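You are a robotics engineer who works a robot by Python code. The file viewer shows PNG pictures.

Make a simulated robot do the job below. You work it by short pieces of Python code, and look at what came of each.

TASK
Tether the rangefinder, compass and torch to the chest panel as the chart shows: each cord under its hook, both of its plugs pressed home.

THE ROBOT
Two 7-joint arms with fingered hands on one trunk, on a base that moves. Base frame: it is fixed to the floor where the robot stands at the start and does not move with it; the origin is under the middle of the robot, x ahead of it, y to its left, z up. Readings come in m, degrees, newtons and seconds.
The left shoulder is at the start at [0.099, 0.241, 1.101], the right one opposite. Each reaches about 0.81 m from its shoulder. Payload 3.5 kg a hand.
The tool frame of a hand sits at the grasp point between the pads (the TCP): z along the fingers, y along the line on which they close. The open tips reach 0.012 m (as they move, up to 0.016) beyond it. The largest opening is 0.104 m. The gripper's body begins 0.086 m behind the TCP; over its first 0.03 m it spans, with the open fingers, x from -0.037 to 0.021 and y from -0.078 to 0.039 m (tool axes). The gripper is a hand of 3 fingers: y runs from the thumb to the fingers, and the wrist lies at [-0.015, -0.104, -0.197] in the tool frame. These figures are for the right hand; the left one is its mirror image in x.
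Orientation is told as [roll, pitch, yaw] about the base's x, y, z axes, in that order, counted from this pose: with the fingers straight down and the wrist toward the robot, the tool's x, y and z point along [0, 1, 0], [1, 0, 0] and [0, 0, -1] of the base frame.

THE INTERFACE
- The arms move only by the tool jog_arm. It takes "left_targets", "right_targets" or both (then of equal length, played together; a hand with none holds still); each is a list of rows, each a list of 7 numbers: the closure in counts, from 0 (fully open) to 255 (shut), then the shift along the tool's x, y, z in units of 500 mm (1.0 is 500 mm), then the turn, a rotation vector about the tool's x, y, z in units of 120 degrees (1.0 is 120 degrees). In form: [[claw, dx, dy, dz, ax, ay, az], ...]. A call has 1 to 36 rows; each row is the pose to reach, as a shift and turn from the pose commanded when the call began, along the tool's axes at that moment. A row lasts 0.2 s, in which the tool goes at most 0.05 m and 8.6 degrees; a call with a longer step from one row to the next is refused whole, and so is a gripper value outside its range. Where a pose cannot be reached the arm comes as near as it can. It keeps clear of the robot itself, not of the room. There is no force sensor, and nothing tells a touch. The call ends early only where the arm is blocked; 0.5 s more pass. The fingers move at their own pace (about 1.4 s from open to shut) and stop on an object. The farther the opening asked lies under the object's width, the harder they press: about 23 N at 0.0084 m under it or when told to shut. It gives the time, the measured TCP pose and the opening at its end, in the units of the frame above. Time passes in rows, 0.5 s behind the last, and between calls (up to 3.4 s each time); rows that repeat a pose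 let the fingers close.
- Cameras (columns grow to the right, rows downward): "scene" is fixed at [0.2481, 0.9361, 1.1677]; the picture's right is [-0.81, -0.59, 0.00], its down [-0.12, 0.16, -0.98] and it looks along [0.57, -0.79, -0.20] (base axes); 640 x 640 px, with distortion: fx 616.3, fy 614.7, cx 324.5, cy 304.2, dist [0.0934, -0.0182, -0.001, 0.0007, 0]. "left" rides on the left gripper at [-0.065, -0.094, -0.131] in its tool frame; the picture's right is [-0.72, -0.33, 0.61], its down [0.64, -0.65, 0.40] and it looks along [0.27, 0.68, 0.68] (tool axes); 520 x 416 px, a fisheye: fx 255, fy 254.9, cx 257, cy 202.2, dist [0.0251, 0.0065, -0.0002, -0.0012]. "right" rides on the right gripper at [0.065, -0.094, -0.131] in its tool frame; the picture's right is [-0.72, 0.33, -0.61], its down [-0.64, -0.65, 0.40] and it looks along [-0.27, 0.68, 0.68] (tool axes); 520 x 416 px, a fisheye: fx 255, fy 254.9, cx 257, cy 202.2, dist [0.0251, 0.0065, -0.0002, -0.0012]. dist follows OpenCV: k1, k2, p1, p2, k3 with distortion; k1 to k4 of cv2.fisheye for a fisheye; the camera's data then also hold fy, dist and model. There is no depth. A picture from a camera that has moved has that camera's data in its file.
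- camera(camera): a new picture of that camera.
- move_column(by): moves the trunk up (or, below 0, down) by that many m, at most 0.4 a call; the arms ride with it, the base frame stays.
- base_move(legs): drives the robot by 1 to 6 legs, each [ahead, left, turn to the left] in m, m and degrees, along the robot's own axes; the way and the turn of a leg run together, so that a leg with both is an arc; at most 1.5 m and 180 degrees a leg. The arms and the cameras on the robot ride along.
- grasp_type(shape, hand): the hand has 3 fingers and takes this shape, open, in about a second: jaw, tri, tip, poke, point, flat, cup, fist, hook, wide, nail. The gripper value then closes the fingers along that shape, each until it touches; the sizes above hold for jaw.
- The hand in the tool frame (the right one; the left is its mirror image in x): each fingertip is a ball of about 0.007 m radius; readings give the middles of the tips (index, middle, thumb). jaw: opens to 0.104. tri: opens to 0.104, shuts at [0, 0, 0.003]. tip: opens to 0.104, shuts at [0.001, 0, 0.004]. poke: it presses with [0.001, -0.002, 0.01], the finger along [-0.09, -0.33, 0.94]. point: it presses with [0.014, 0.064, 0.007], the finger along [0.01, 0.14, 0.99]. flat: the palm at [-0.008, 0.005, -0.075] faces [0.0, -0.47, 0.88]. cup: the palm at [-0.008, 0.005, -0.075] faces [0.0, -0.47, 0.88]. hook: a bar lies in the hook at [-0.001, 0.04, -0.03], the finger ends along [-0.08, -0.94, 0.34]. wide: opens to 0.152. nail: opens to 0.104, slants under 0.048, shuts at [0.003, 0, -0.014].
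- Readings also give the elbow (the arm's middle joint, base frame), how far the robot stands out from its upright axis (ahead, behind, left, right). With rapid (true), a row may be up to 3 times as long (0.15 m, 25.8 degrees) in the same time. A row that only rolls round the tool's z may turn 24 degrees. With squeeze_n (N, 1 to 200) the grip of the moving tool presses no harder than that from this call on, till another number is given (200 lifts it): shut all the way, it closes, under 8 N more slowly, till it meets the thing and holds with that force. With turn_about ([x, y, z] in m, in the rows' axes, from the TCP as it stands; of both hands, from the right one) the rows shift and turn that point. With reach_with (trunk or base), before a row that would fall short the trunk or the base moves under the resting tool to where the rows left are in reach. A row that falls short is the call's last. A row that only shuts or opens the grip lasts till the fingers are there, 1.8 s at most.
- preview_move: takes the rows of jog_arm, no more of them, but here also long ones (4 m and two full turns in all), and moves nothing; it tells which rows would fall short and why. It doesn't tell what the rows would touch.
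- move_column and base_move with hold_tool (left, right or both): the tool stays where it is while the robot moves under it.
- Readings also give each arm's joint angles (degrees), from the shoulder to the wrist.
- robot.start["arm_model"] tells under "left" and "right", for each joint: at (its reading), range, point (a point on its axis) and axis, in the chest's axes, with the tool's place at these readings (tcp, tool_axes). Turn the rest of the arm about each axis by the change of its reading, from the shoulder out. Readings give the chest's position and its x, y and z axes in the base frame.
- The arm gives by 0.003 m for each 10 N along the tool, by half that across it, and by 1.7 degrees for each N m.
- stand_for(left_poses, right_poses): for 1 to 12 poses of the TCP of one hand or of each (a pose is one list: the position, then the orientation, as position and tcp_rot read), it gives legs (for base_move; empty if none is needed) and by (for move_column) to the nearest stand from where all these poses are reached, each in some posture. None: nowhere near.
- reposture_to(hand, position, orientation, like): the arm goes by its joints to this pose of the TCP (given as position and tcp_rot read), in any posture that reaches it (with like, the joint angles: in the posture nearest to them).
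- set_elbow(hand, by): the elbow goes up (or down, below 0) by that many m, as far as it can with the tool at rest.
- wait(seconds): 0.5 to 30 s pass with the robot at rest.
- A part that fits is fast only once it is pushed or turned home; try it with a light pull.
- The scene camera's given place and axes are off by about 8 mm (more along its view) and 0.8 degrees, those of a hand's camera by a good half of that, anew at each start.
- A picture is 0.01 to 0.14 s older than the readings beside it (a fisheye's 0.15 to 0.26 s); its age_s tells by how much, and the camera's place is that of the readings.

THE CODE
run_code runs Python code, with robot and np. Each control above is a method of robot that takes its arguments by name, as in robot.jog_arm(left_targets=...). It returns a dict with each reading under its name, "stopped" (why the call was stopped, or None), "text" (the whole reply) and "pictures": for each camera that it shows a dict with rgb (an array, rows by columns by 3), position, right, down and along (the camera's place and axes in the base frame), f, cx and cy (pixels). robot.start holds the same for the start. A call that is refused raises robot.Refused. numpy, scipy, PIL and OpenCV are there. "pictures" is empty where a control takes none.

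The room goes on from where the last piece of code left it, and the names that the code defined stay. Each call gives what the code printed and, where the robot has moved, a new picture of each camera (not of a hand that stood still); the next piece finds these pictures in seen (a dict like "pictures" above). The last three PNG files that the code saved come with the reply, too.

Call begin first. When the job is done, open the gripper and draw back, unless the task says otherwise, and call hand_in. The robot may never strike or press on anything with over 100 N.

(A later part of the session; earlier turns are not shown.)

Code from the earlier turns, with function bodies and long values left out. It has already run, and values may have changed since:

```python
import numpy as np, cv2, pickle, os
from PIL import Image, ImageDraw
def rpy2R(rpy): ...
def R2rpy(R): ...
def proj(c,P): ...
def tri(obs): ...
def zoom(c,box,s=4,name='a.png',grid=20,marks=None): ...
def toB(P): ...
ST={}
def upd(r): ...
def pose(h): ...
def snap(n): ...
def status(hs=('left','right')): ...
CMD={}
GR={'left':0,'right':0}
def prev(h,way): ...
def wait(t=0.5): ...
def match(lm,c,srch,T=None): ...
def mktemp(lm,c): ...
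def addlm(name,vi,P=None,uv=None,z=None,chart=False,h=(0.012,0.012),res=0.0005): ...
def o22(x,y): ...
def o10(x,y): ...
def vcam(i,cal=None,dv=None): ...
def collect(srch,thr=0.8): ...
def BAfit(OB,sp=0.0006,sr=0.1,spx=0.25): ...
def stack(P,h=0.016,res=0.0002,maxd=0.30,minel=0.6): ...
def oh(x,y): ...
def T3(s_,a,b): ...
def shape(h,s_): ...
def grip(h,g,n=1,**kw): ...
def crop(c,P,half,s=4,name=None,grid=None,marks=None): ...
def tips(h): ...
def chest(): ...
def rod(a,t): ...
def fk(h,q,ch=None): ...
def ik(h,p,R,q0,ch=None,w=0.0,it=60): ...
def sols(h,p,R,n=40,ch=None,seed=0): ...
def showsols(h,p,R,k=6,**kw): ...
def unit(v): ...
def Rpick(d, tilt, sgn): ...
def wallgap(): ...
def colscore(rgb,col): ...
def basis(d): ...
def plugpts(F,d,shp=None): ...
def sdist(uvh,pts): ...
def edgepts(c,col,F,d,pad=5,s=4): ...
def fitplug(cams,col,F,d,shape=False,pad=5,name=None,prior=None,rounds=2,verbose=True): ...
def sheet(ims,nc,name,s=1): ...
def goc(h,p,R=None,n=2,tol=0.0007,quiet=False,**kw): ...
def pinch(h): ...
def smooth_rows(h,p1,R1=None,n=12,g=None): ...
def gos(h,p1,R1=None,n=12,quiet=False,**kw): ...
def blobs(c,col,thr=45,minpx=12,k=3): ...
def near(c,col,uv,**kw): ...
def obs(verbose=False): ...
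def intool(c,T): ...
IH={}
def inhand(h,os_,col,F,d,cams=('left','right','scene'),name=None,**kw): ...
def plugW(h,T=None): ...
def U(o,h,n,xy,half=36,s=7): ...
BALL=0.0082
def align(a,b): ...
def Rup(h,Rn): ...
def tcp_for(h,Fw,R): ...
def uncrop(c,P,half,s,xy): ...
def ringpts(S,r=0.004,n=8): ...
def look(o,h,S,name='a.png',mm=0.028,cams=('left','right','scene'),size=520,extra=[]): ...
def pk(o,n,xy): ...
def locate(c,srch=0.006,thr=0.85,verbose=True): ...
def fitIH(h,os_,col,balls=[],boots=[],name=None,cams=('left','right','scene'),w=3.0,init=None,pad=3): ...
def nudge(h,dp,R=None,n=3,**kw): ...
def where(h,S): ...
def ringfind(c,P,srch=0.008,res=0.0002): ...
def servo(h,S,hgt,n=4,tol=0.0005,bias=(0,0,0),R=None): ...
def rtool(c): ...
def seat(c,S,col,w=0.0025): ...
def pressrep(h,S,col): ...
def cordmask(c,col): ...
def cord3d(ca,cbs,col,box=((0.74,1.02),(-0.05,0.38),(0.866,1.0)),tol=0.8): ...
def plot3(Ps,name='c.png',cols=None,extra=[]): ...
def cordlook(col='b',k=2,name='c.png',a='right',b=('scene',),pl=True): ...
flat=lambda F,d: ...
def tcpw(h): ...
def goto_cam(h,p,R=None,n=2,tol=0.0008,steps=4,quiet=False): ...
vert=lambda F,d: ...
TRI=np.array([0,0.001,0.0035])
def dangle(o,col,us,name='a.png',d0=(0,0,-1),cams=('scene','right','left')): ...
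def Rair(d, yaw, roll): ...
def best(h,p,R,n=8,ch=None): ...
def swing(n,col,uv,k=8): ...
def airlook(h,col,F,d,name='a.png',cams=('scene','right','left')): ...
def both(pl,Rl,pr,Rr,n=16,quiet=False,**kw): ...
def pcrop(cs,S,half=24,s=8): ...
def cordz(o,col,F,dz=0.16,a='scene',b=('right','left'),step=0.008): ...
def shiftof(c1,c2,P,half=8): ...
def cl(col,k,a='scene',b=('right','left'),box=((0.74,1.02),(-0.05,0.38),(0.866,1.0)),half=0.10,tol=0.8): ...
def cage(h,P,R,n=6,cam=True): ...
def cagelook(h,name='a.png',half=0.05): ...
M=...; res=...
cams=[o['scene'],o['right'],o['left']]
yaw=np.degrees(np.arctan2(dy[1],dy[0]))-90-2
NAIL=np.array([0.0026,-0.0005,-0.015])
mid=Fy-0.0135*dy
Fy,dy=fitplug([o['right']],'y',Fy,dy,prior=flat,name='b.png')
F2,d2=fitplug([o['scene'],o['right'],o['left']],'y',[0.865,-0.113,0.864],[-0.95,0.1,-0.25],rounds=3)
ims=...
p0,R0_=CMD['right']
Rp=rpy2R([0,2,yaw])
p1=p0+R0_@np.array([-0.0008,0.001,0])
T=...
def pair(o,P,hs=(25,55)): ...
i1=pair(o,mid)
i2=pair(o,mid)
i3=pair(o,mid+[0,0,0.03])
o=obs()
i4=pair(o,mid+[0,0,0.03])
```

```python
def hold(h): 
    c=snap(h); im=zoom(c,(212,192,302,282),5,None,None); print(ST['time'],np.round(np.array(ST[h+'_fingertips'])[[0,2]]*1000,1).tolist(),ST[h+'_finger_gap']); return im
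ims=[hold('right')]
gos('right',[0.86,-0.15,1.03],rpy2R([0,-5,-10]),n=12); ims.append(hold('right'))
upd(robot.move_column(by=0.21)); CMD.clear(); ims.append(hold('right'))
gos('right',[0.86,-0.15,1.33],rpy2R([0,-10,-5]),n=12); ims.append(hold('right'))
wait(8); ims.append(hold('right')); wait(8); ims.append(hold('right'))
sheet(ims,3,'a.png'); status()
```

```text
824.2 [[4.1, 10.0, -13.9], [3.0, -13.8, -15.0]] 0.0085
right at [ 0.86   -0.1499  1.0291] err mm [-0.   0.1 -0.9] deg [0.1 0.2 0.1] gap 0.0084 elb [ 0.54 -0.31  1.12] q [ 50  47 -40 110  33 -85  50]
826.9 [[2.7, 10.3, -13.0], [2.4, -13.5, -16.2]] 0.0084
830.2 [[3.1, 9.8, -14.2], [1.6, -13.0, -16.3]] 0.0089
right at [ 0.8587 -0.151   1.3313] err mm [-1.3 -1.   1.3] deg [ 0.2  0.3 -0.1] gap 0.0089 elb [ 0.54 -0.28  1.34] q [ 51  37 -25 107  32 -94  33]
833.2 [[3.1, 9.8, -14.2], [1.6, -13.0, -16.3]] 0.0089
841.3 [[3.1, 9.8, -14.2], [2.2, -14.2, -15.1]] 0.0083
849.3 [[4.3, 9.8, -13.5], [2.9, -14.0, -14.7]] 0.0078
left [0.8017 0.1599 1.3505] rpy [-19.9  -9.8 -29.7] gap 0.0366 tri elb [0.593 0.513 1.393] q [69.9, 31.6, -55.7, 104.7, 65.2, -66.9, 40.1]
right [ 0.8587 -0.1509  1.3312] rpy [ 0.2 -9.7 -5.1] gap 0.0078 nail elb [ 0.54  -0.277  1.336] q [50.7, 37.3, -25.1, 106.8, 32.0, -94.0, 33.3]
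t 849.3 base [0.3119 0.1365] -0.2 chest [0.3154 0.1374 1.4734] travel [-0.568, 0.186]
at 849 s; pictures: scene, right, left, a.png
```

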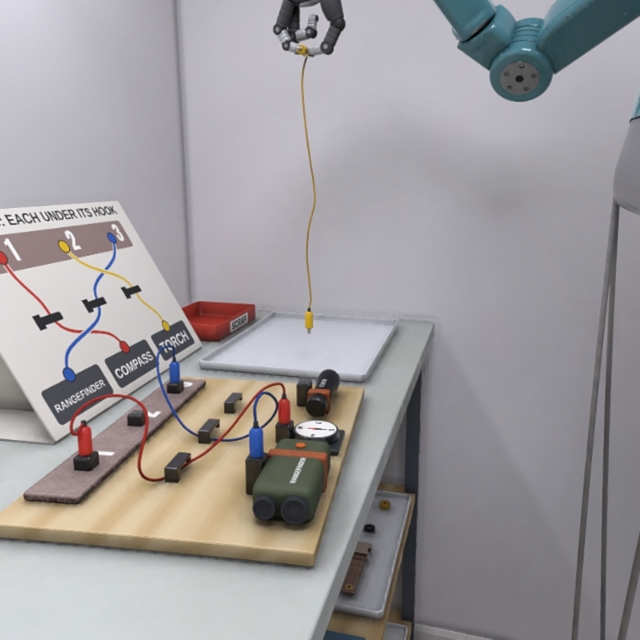

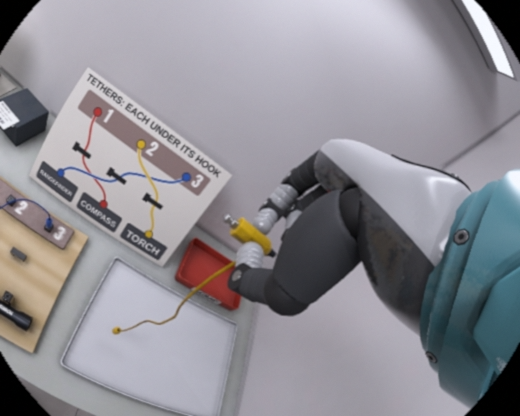

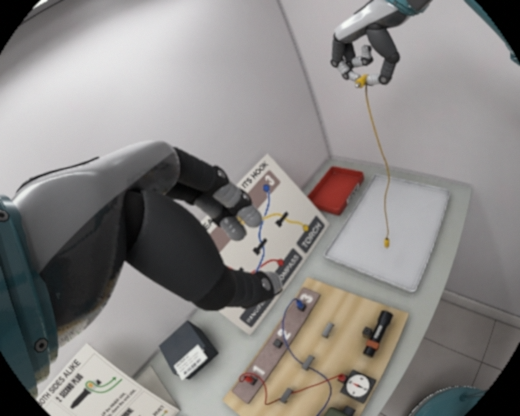

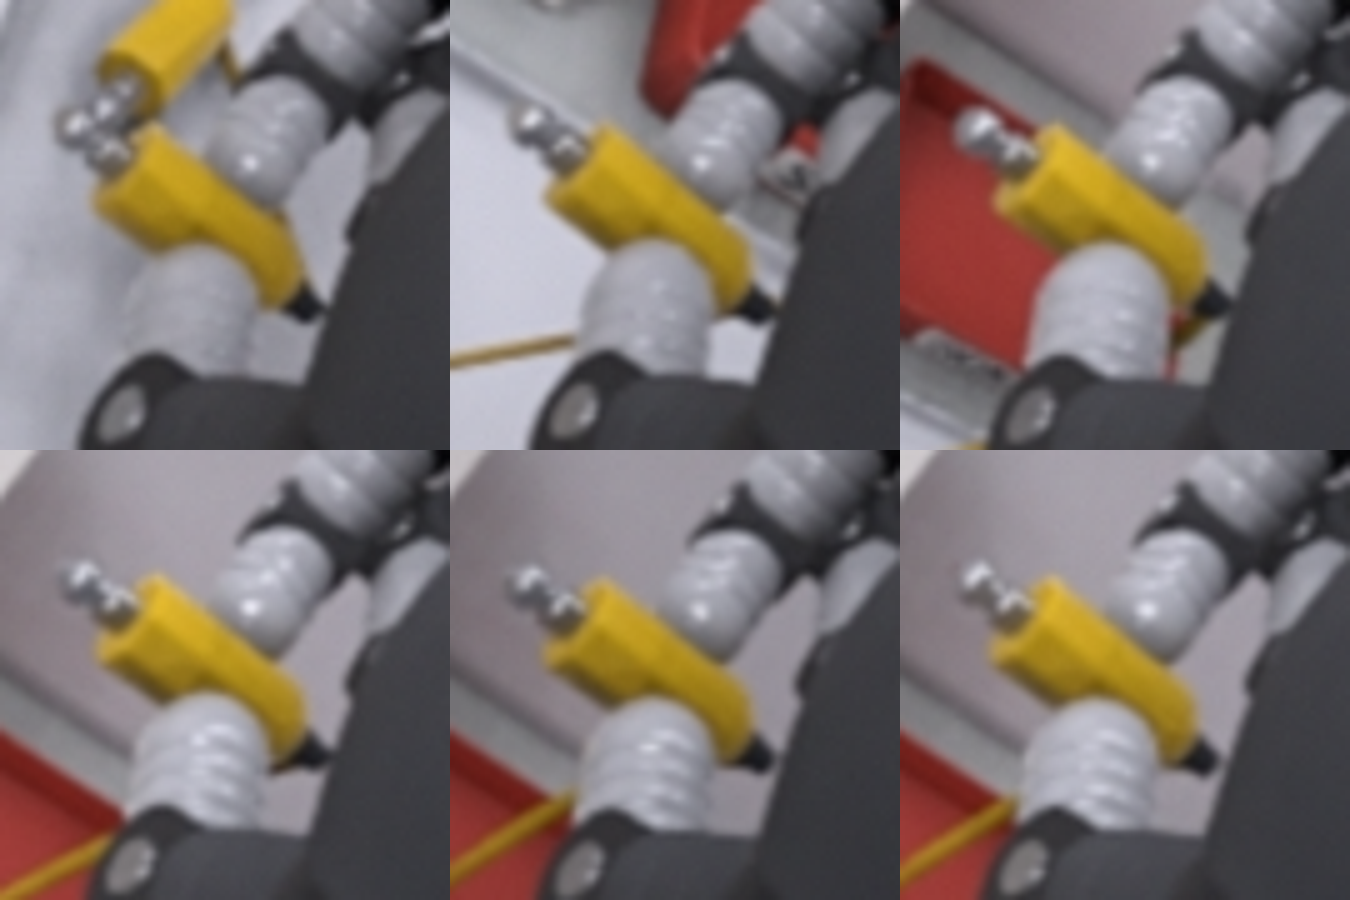

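```python
for P in([0.82,-0.05,1.07],[0.80,-0.02,1.09]): print(best('left',P,rpy2R([-22,0,-35])),best('right',np.array(P)+[0,0,0.40],rpy2R([0,-20,0])))
GR['left']=140
gos('left',[0.80,0.08,1.10],rpy2R([-22,0,-35]),n=14)
ims=[hold('right')]
gos('right',[0.85,-0.13,1.45],rpy2R([0,-18,0]),n=12); ims.append(hold('right'))
gos('right',[0.80,-0.01,1.49],rpy2R([0,-22,5]),n=26); ims.append(hold('right'))
wait(8); ims.append(hold('right')); sheet(ims,4,'b.png')
o=obs(); M0=np.array([0.80,-0.03,1.08]); us=[proj(o[n],M0) for n in('scene','left','right')]; print(us)
F,d=dangle(o,'y',us[:2],cams=('scene','left'))
swing('scene','y',proj(o['scene'],F-0.012*d),4);
```

```text
None (27, [106, 48, -79, 117, 57, -84, 68])
(19, [66, -4, -91, 53, 71, -33, 31]) (26, [120, 44, -90, 118, 63, -82, 75])
left at [0.8008 0.0791 1.0987] err mm [ 0.8 -0.9 -1.3] deg [-0.3  0.1 -0.5] gap 0.0454 elb [0.58 0.42 1.3 ] q [ 52  13 -67  72  60 -48  21]
852.4 [[4.3, 9.8, -13.5], [2.9, -14.0, -14.7]] 0.0079
right at [ 0.849  -0.1298  1.4514] err mm [-1.   0.2  1.4] deg [-0.1  0.1  0.1] gap 0.0079 elb [ 0.57 -0.27  1.39] q [  64   35  -23  110   37 -101   30]
855.2 [[4.3, 9.8, -13.5], [2.9, -14.0, -14.7]] 0.0079
right at [ 0.7991 -0.0094  1.4905] err mm [-0.9  0.6  0.5] deg [-0.1  0.2 -0.2] gap 0.0083 elb [ 0.6  -0.25  1.46] q [  82   33  -45  119   44 -104   53]
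860.8 [[2.9, 10.2, -14.1], [3.7, -12.9, -14.6]] 0.0083
868.9 [[2.9, 10.2, -14.1], [3.7, -12.9, -14.6]] 0.0083
[array([317.9017, 238.362 ]), array([324.3415, 164.3381]), array([100.0624, 369.3479])]
mid [ 0.7976 -0.0298  1.0903] [-0.5 -0.1  0.3  0.1]
plug y F [ 0.7986 -0.0316  1.077 ] d [ 0.025 -0.05  -0.998] mid [ 0.7982 -0.031   1.0895] n 2 med [0.48 0.37] 
swing px [320.  231.1] [0.07 0.17]
at 871 s; pictures: scene, right, left, b.png, a.png
```

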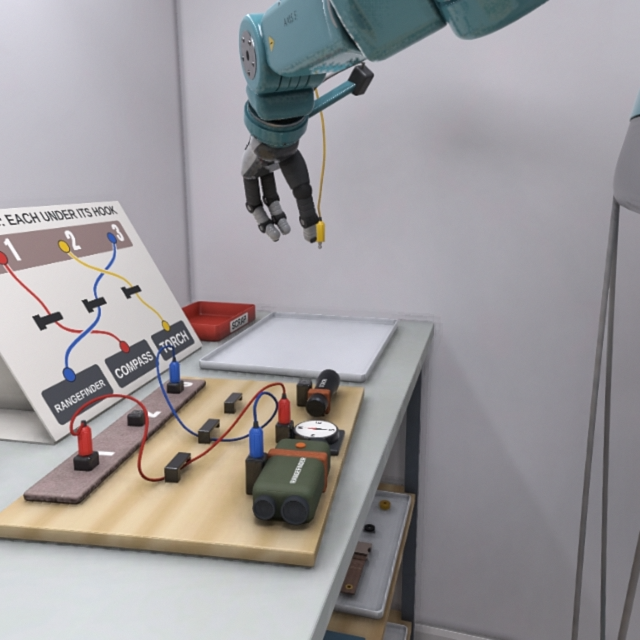

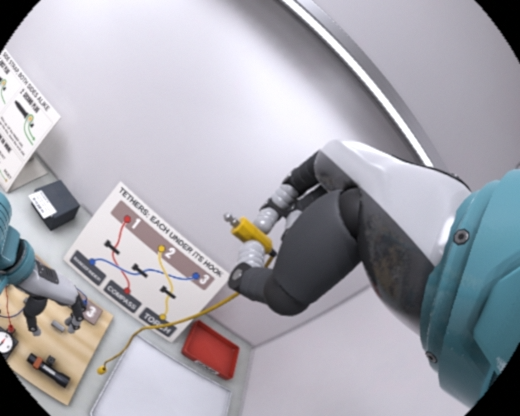

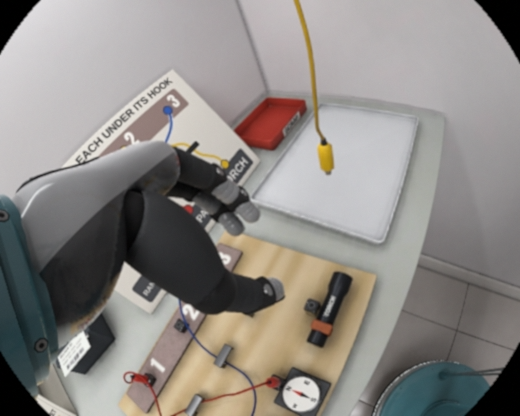

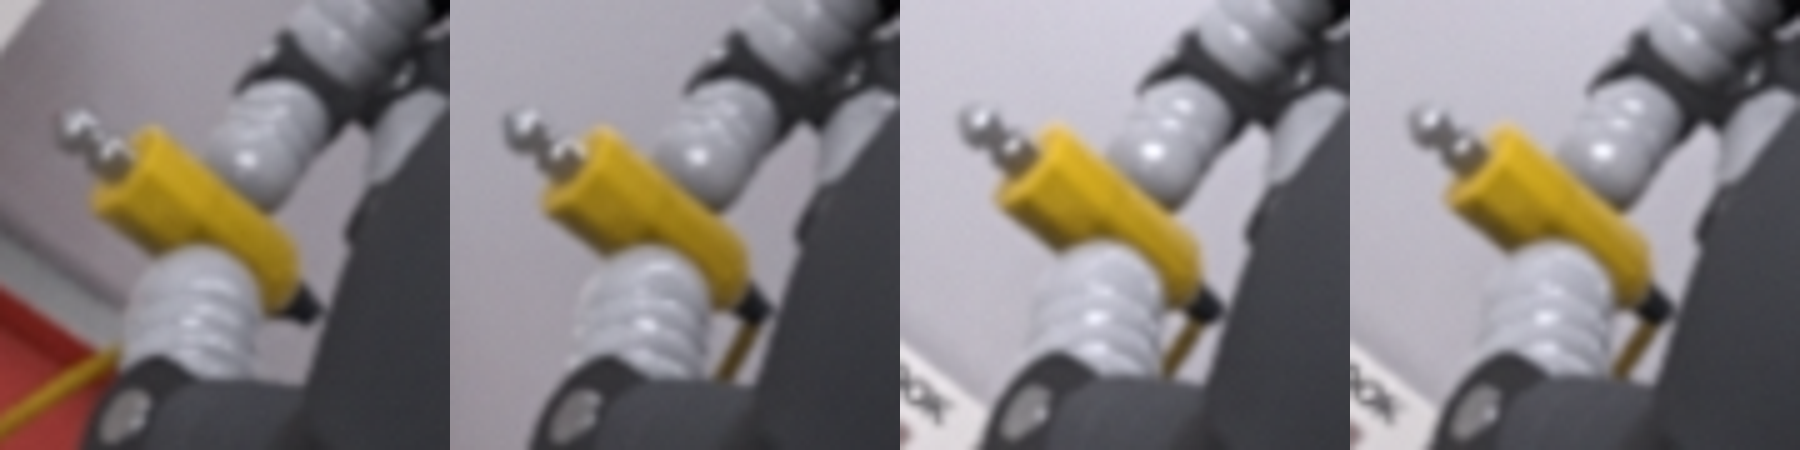

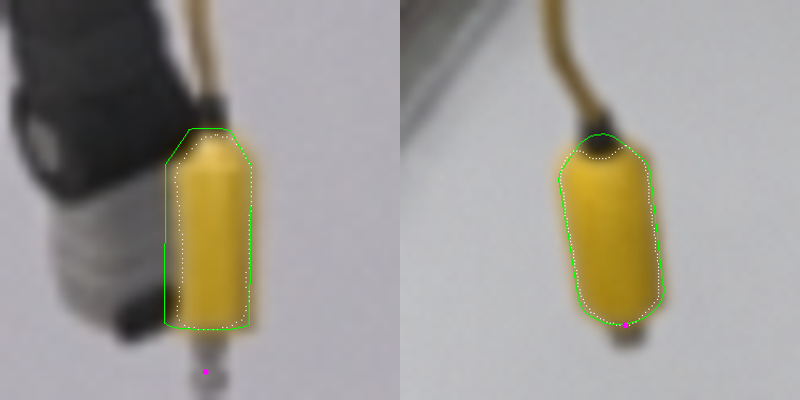

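```python
d=np.array([0,0,-1.]); F=F+[-0.0005,0,0]
Rg=Rair(d,-28,-22); pg=F-0.0145*d-Rg@TRI; side=unit([-np.sin(np.radians(-28)),np.cos(np.radians(-28)),0])
r=prev('left',[(pg+0.05*side,Rg),(pg,Rg)]); print(np.round(ik('left',pg,Rg,ST['left_joint angles'])[0]))
if 'every row' in r['text']:
    gos('left',pg+0.05*side,Rg,n=8); gos('left',pg+0.012*side,n=8); gos('left',pg,n=4); wait(0.5)
    o,F,d=airlook('left','y',F,d,cams=('scene','left','right'))
```

```text
3 every row is in reach
left fingertips at the last pose, as now bent (base frame): [[0.782, 0.251, 1.095], [0.783, 0.266, 1.089], [0.722, 0.266, 1.092]]
[ 54.  -6. -71.  57.  45. -45.  38.]
left at [0.82   0.0136 1.0951] err mm [-1.3 -0.5  0.3] deg [-0.1  0.3 -0.5] gap 0.0454 elb [0.58 0.35 1.3 ] q [ 54  -1 -68  58  51 -45  30]
left at [ 0.805  -0.0201  1.0964] err mm [ 1.6 -0.8  1.6] deg [-0.1 -0.  -0.3] gap 0.0454 elb [0.59 0.33 1.32] q [ 60  -3 -80  57  53 -40  41]
left at [ 0.7978 -0.0305  1.0938] err mm [ 0.  -0.6 -1. ] deg [-0.   0.1 -0.4] gap 0.0454 elb [0.6  0.32 1.33] q [ 61  -4 -84  56  54 -39  45]
plug y F [ 0.7974 -0.0278  1.0764] d [ 0.031 -0.031 -0.999] mid [ 0.797  -0.0274  1.0889] n 3 med [0.4  0.21 0.49] 
tool F [ 8.5 -1.6 15.6] d [0.365 0.045 0.93 ] grasp pt [ 3.2 -2.3  2.1] tips [[-9.6, 30.2, 4.7], [8.1, 29.9, 3.4], [0.2, -30.3, 3.4]]
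at 877 s; pictures: scene, left, b.png, a.png
```

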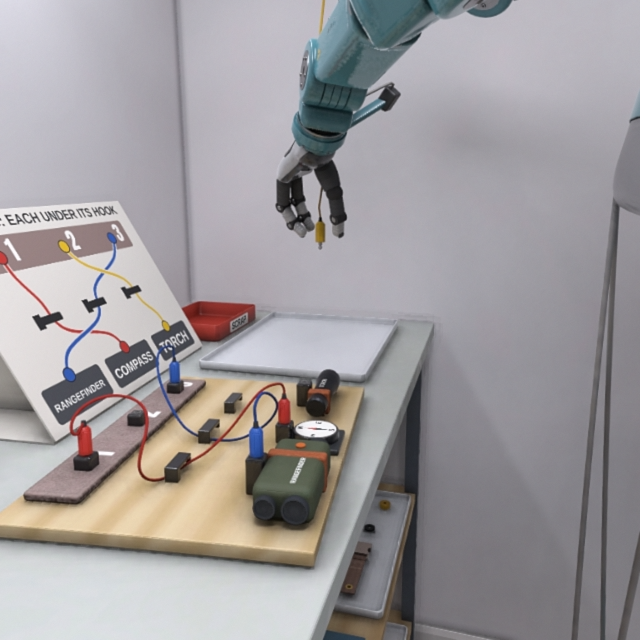

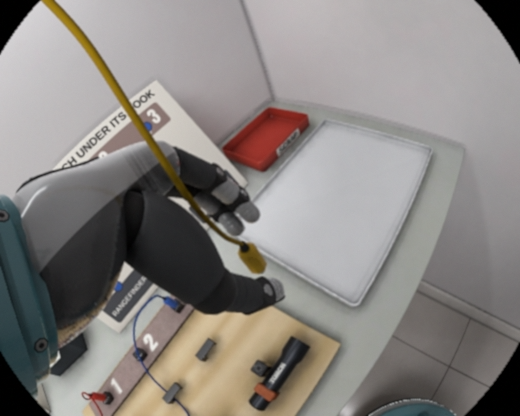

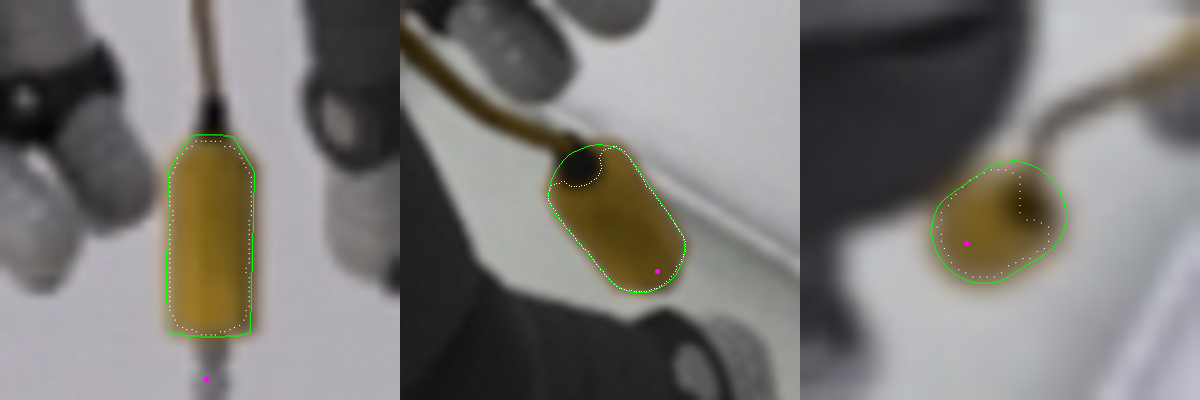

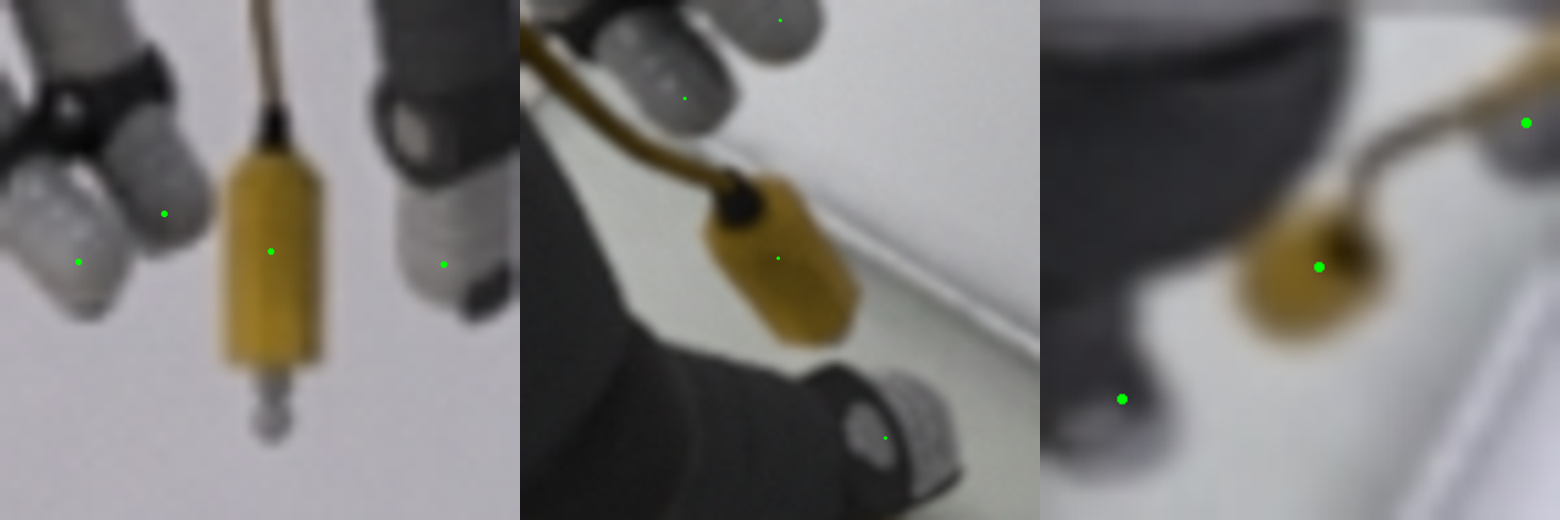

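```python
R=pose('left')[1]; nudge('left',R@np.array([0.0038,-0.0028,-0.001]),n=4); grip('left',190,n=3); wait(0.5)
o,F,d=airlook('left','y',F,d,cams=('scene','left','right'))
p,R=o['Tleft']; e=R.T@(F-0.0145*d-p)-TRI; print(e*1000)
if np.abs(e).max()<0.0022:
    grip('left',255,n=6,squeeze_n=6); grip('left',255,n=3,squeeze_n=9); wait(1)
    o,F,d=airlook('left','y',F,unit(d+0.5*(R[:,2]-d)),cams=('scene','left','right'),name='c.png')
```

```text
left g 190 gap 0.0288 tips [[-9.2, 19.5, 2.8], [9.4, 20.5, 3.1], [0.1, -20.8, 2.2]]
plug y F [ 0.7978 -0.0282  1.0762] d [ 0.04  -0.041 -0.998] mid [ 0.7973 -0.0277  1.0887] n 3 med [0.36 0.48 0.54] 
tool F [ 5.4  1.1 18.7] d [0.36  0.057 0.931] grasp pt [0.1 0.3 5.2] tips [[-9.2, 19.5, 2.8], [9.4, 20.5, 3.1], [-0.1, -21.3, 2.8]]
[ 0.1327 -0.7472  1.7031]
left g 255 gap 0.0057 tips [[-9.5, 10.2, 4.4], [8.4, 10.3, 4.0], [-0.3, -11.0, 3.4]]
left g 255 gap 0.0063 tips [[-9.5, 10.2, 4.4], [9.1, 9.1, 4.0], [0.7, -10.4, 2.5]]
plug y F [ 0.7943 -0.0313  1.0779] d [-0.22  -0.155 -0.963] mid [ 0.797  -0.0293  1.0899] n 2 med [0.61 3.53] 
tool F [ 0.7 -0.6 18.8] d [ 0.14  -0.119  0.983] grasp pt [-1.3  1.2  4.6] tips [[-9.5, 10.2, 4.4], [9.1, 9.1, 4.0], [0.7, -10.4, 2.5]]
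at 884 s; pictures: scene, left, a.png, b.png, c.png
```

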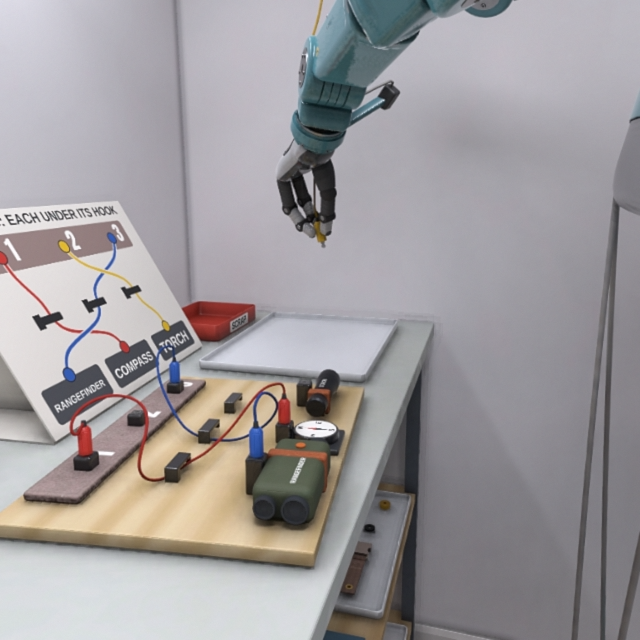

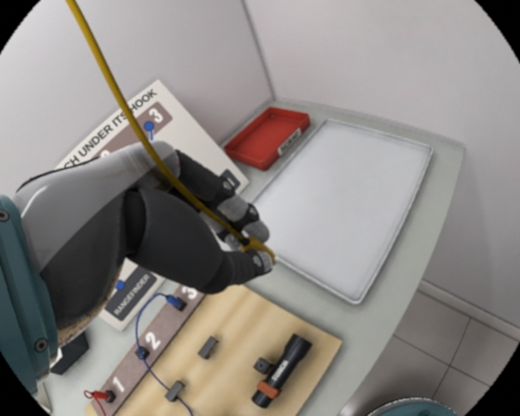

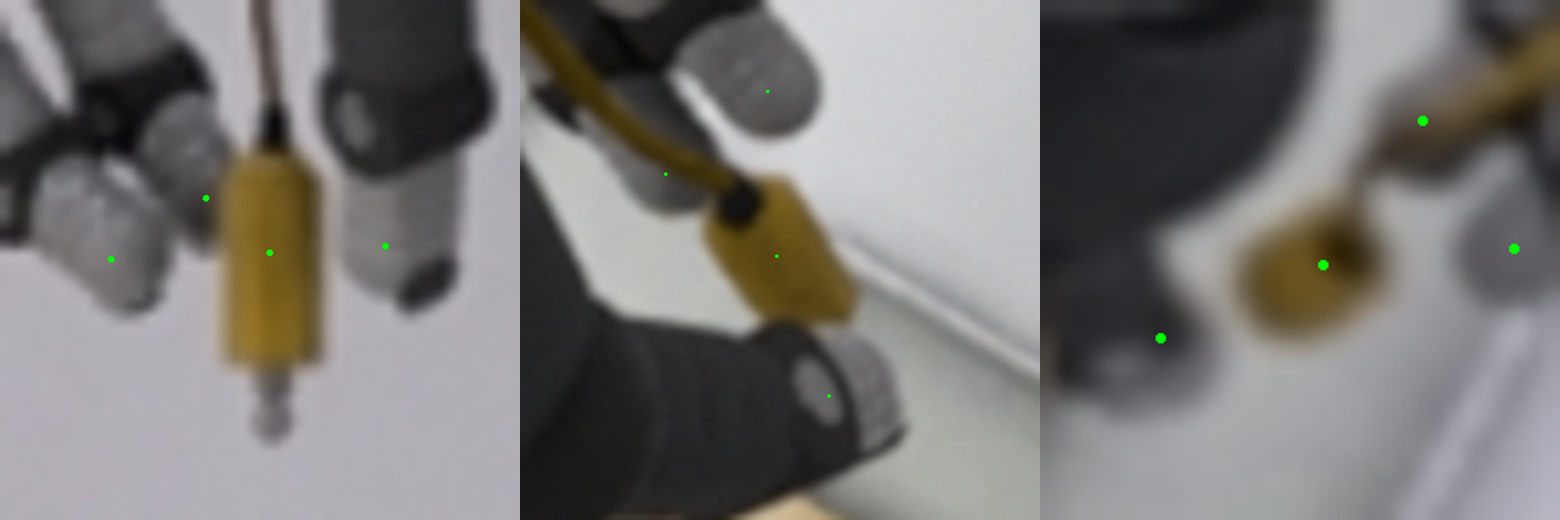

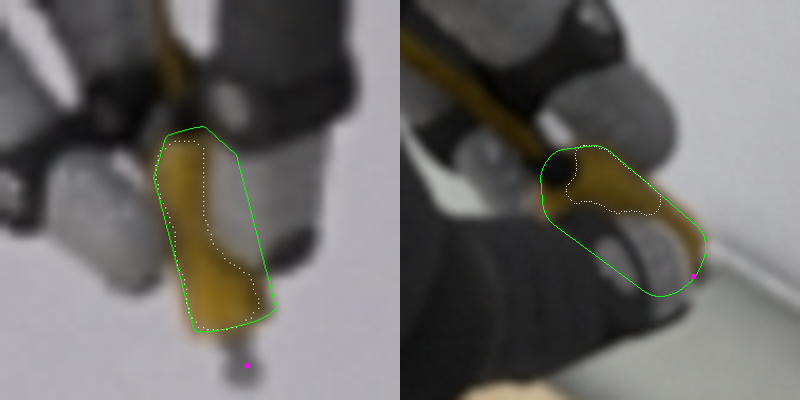

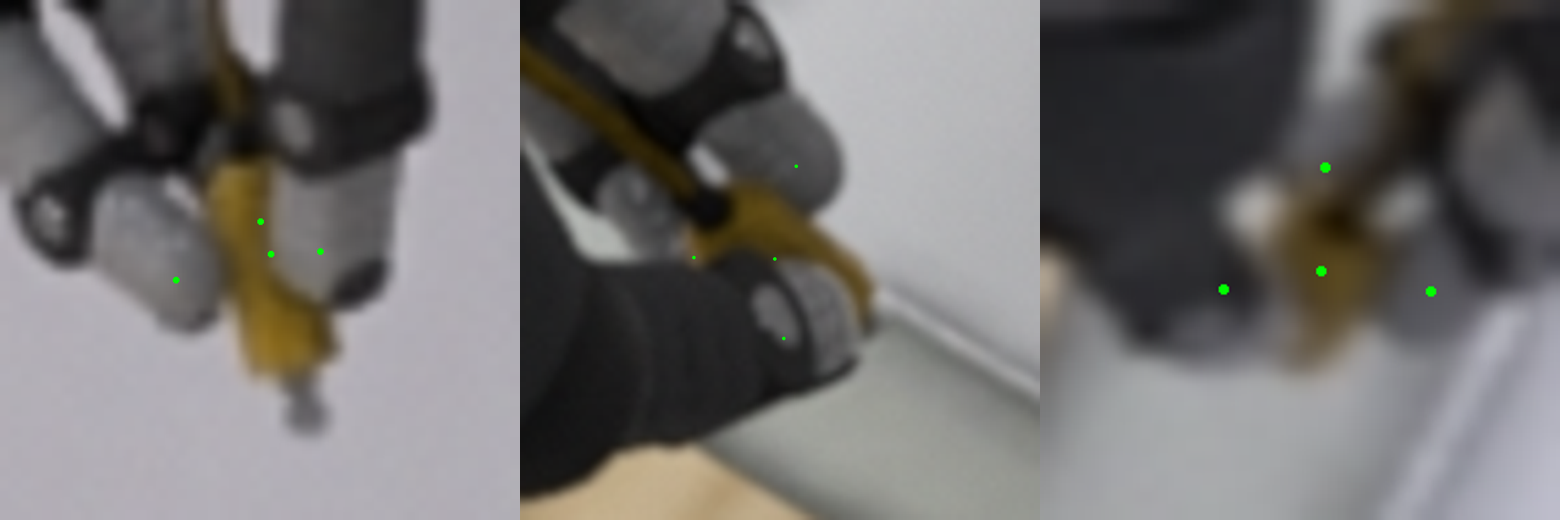

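```python
IH['left']=(np.array([0.0007,-0.0006,0.0188]),unit([0.14,-0.119,0.983]))
ok=both([0.80,0.03,1.14],rpy2R([-18,-5,-28]),[0.80,-0.10,1.44],rpy2R([5,-18,5]),n=14)
ok=ok and both([0.80,0.07,1.22],rpy2R([-10,-10,-28]),[0.80,-0.17,1.28],rpy2R([15,-10,5]),n=16)
c1=snap('scene')
ok=ok and both([0.79,0.09,1.33],rpy2R([0,-15,-28]),[0.80,-0.10,1.15],rpy2R([25,-5,5]),n=16)
c2=snap('scene')
ok=ok and both([0.78,0.09,1.44],rpy2R([0,-20,-28]),[0.78,0.02,1.12],rpy2R([30,-5,5]),n=16)
c3=snap('scene'); sheet([Image.fromarray(c['rgb']) for c in(c1,c2,c3)],3,'a.png')
```

```text
left at [0.8001 0.0294 1.1404] err [ 0.1 -0.6  0.4] elb [0.61 0.4  1.34] q [ 63  10 -83  80  44 -45  55] tips [[-9.5, 10.2, 4.4], [9.1, 9.1, 4.0], [0.7, -10.4, 2.5]]
right at [ 0.7991 -0.0996  1.4419] err [-0.9  0.4  1.9] elb [ 0.53 -0.33  1.42] q [ 67  51 -34 122  54 -90  46] tips [[2.9, 10.2, -14.1], [-9.4, -2.8, -56.4], [3.7, -12.9, -14.6]]
left at [0.8    0.0703 1.2197] err [ 0.   0.3 -0.3] elb [0.61 0.44 1.38] q [ 70  18 -81  97  39 -58  59] tips [[-9.7, 8.5, 3.6], [9.1, 9.1, 4.0], [0.4, -10.5, 3.1]]
right at [ 0.7986 -0.172   1.2821] err [-1.4 -2.   2.1] elb [ 0.43 -0.37  1.38] q [ 35  67 -28 114  64 -57  35] tips [[2.9, 10.2, -14.1], [-9.4, -2.8, -56.4], [3.7, -12.9, -14.6]]
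left at [0.7905 0.0904 1.3306] err [0.5 0.4 0.6] elb [0.63 0.45 1.44] q [ 82  19 -77 109  40 -75  62] tips [[-9.7, 8.5, 3.6], [9.1, 9.1, 4.0], [0.4, -10.5, 3.1]]
right at [ 0.7998 -0.1     1.1518] err [-0.2  0.   1.8] elb [ 0.44 -0.33  1.31] q [ 27  54 -37 104  57 -46  35] tips [[2.9, 10.2, -14.1], [-9.4, -2.8, -56.4], [3.7, -12.9, -14.6]]
left at [0.7797 0.0909 1.4392] err [-0.3  0.9 -0.8] elb [0.63 0.44 1.49] q [ 92  18 -70 110  48 -81  61] tips [[-9.7, 8.5, 3.6], [9.1, 9.1, 4.0], [0.4, -10.5, 3.1]]
right at [0.7792 0.0193 1.1201] err [-0.8 -0.7  0.1] elb [ 0.45 -0.27  1.26] q [ 23  38 -40 107  37 -48  48] tips [[2.9, 10.2, -14.1], [-9.4, -2.8, -56.4], [3.7, -12.9, -14.6]]
at 898 s; pictures: scene, right, left, a.png
```

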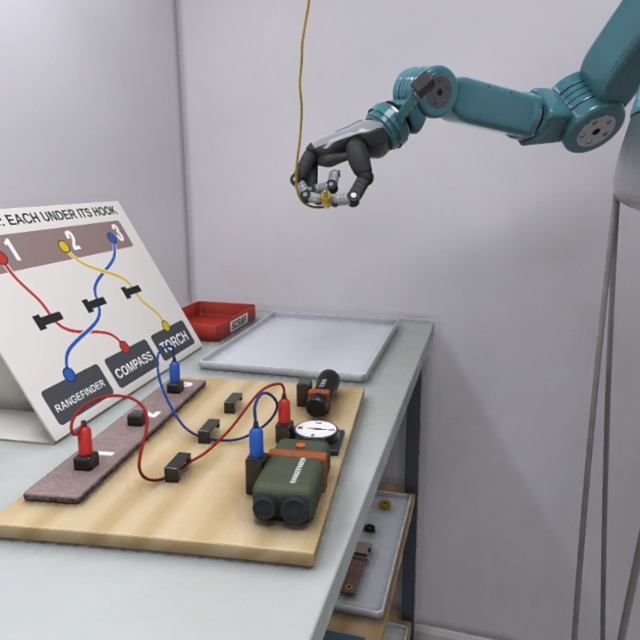

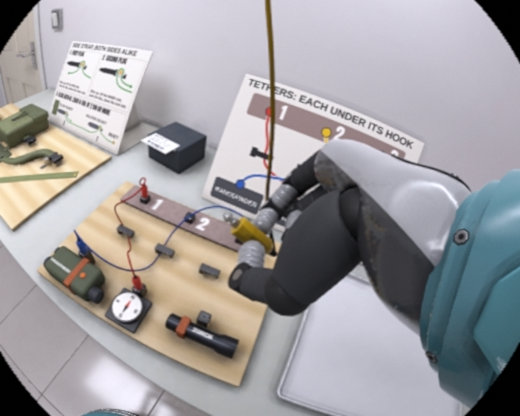

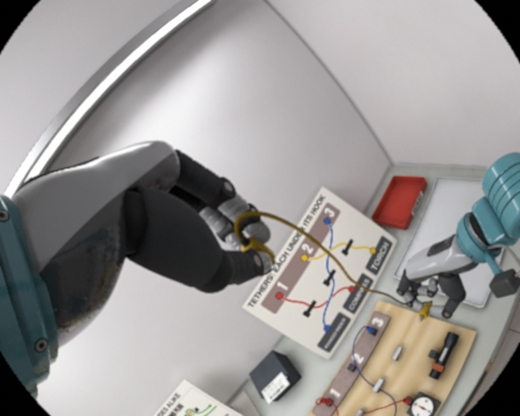

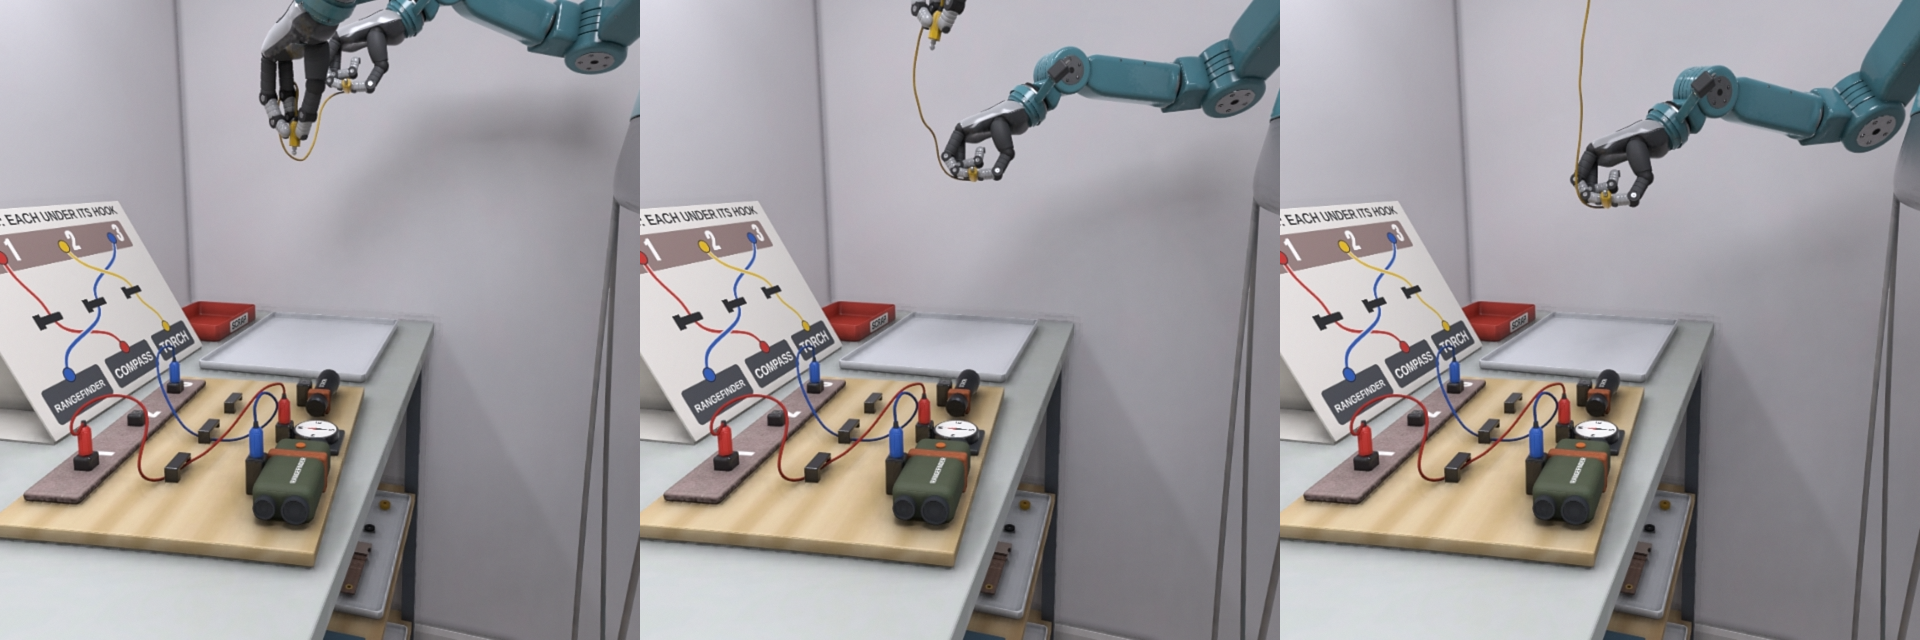

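```python
grip('right',170,n=3); wait(0.6)
gos('right',[0.77,-0.08,1.12],rpy2R([30,-3,15]),n=10)
shape('right','tri'); grip('right',140,n=1)
gos('left',[0.77,0.09,1.48],n=12)
wait(14); o=obs(); print(np.round(o['tipsleft']*1000,1).tolist())
M0=np.array([0.78,0.06,1.10]); us=[proj(o[n],M0) for n in('scene','right','left')]; print(us)
F,d=dangle(o,'y',us); Pc=cordz(o,'y',F)
```

```text
right g 170 gap 0.034 tips [[2.2, 25.4, -13.4], [-9.4, -3.1, -46.9], [2.3, -24.6, -15.0]]
right at [ 0.7693 -0.08    1.1217] err mm [-0.7 -0.   1.7] deg [-0.3 -0.4 -0.1] gap 0.034 elb [ 0.44 -0.34  1.31] q [ 26  54 -41  99  76 -40  15]
right g 140 gap 0.0469 tips [[9.1, 30.0, 4.7], [-8.9, 30.0, 2.6], [0.7, -30.7, 3.2]]
left at [0.7687 0.0912 1.4807] err mm [-1.3  1.2  0.7] deg [-0.2 -0.1 -0.3] gap 0.0043 elb [0.63 0.44 1.52] q [ 96  17 -66 109  53 -85  60]
[[-9.7, 8.5, 3.6], [9.1, 9.1, 4.0], [0.4, -10.5, 3.1]]
[array([314.0082, 229.8473]), array([136.4129, 171.7613]), array([415.8924, 341.5856])]
mid [0.7485 0.0867 1.1143] [-0.4  0.4 -0.6 -0.2  0.2 -0.8]
plug y F [0.7476 0.0804 1.1061] d [-0.022 -0.442 -0.897] mid [0.7478 0.0859 1.1173] n 3 med [0.91 1.5  2.18] 
[-3. 14. 46.] 7 | [-4. 16. 55.] 8 | [-4. 17. 62.] 8 | [-5. 18. 71.] 5 | [-5. 18. 78.] 9 | [-4. 18. 84.] 10 | [-4. 17. 94.] 8 | [ -4.  16. 102.] 9 | [ -4.  15. 110.] 7 | [ -3.  14. 118.] 8 | [ -4.   9. 146.] 1 | [ -4.   9. 150.] 5 | [ -4.   8. 157.] 1 |
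at 921 s; pictures: scene, right, left, a.png
```

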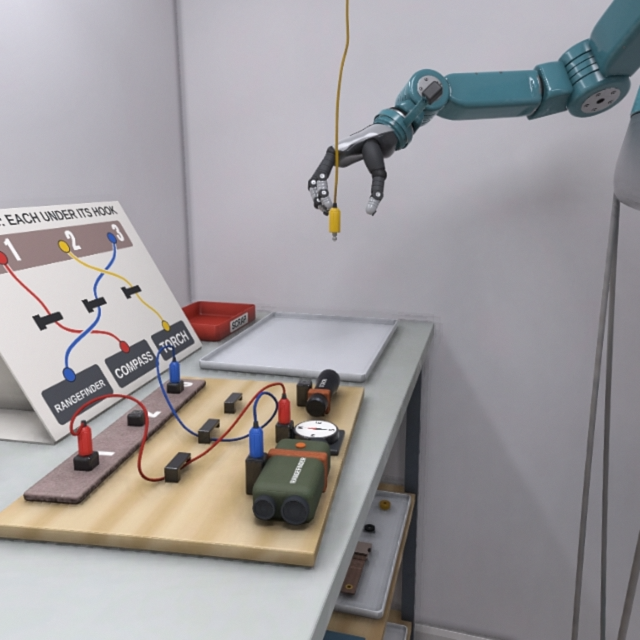

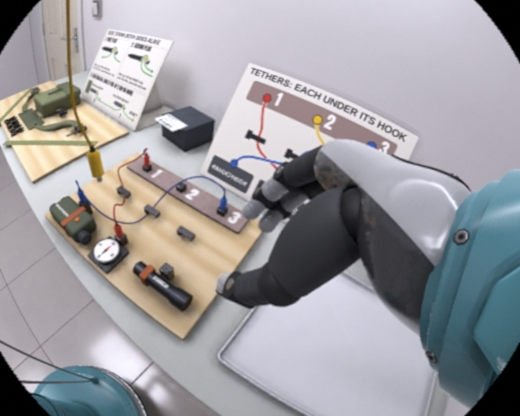

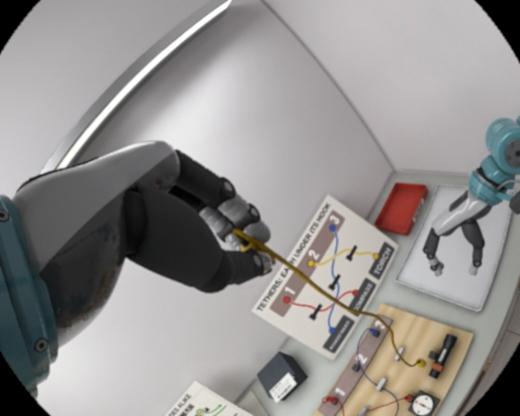

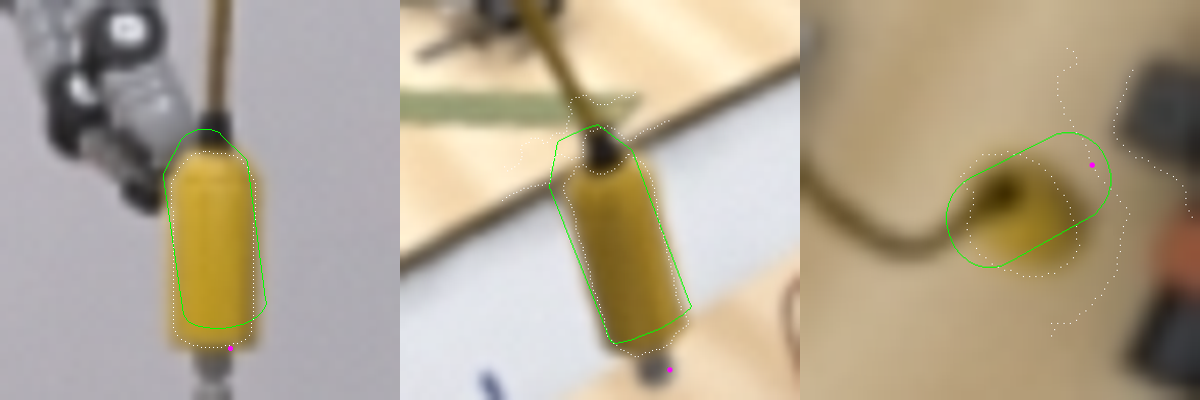

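```python
def colscore(rgb,col):
    f=rgb.astype(np.float32); r,g,b=f[...,0],f[...,1],f[...,2]
    if col=='r': return r-np.maximum(g,b)*1.0-1.0*np.maximum(g-b,0)
    if col=='b': return b-r-0.0*g
    if col=='y': return np.maximum(np.minimum(r,g)-1.3*b,0)
d=unit([0.04,-0.18,-1]); F,d=fitplug([o[n] for n in('scene','right','left')],'y',np.array([0.7485,0.0867,1.1143])+0.0125*d,d,name='c.png')
Rg=Rair(d,12,24); pg=F-0.0145*d-Rg@TRI; side=unit([-np.sin(np.radians(12)),np.cos(np.radians(12)),0]); print(R2rpy(Rg))
r=prev('right',[(pg-0.06*side,Rg),(pg,Rg)])
if 'every row' in r['text']:
    gos('right',pg-0.06*side,Rg,n=10); gos('right',pg-0.012*side,n=8); gos('right',pg,n=4); wait(0.5)
    o,F,d=airlook('right','y',F,d)
```

```text
plug y F [0.7485 0.0877 1.1012] d [ 0.026  0.029 -0.999] mid [0.7482 0.0874 1.1137] n 3 med [0.53 0.58 0.46] 
[25.3366 -1.8359 11.9786]
3 every row is in reach
right fingertips at the last pose, as now bent (base frame): [[0.683, 0.377, 1.121], [0.692, 0.363, 1.115], [0.637, 0.336, 1.117]]
right at [0.7587 0.0263 1.1214] err mm [-1.1 -0.7  2.5] deg [0.1 0.  0. ] gap 0.0473 elb [ 0.46 -0.28  1.27] q [ 28  39 -45 108  42 -53  44]
right at [0.7485 0.0747 1.1202] err mm [-1.3  0.8  1.3] deg [0.1 0.  0. ] gap 0.0473 elb [ 0.48 -0.25  1.25] q [ 29  33 -48 110  34 -58  50]
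right at [0.7476 0.084  1.1203] err mm [ 0.3 -1.6  1.4] deg [0.1 0.  0. ] gap 0.0473 elb [ 0.48 -0.24  1.25] q [ 29  31 -48 110  32 -59  50]
plug y F [0.7489 0.0871 1.1015] d [ 0.054  0.02  -0.998] mid [0.7482 0.0868 1.114 ] n 3 med [0.65 0.5  0.64] 
tool F [-5.8  2.3 17.9] d [-0.422  0.024  0.906] grasp pt [0.3 2.  4.7] tips [[9.1, 30.0, 4.7], [-8.9, 30.0, 2.6], [0.7, -30.7, 3.2]]
at 927 s; pictures: scene, right, c.png, b.png, a.png
```

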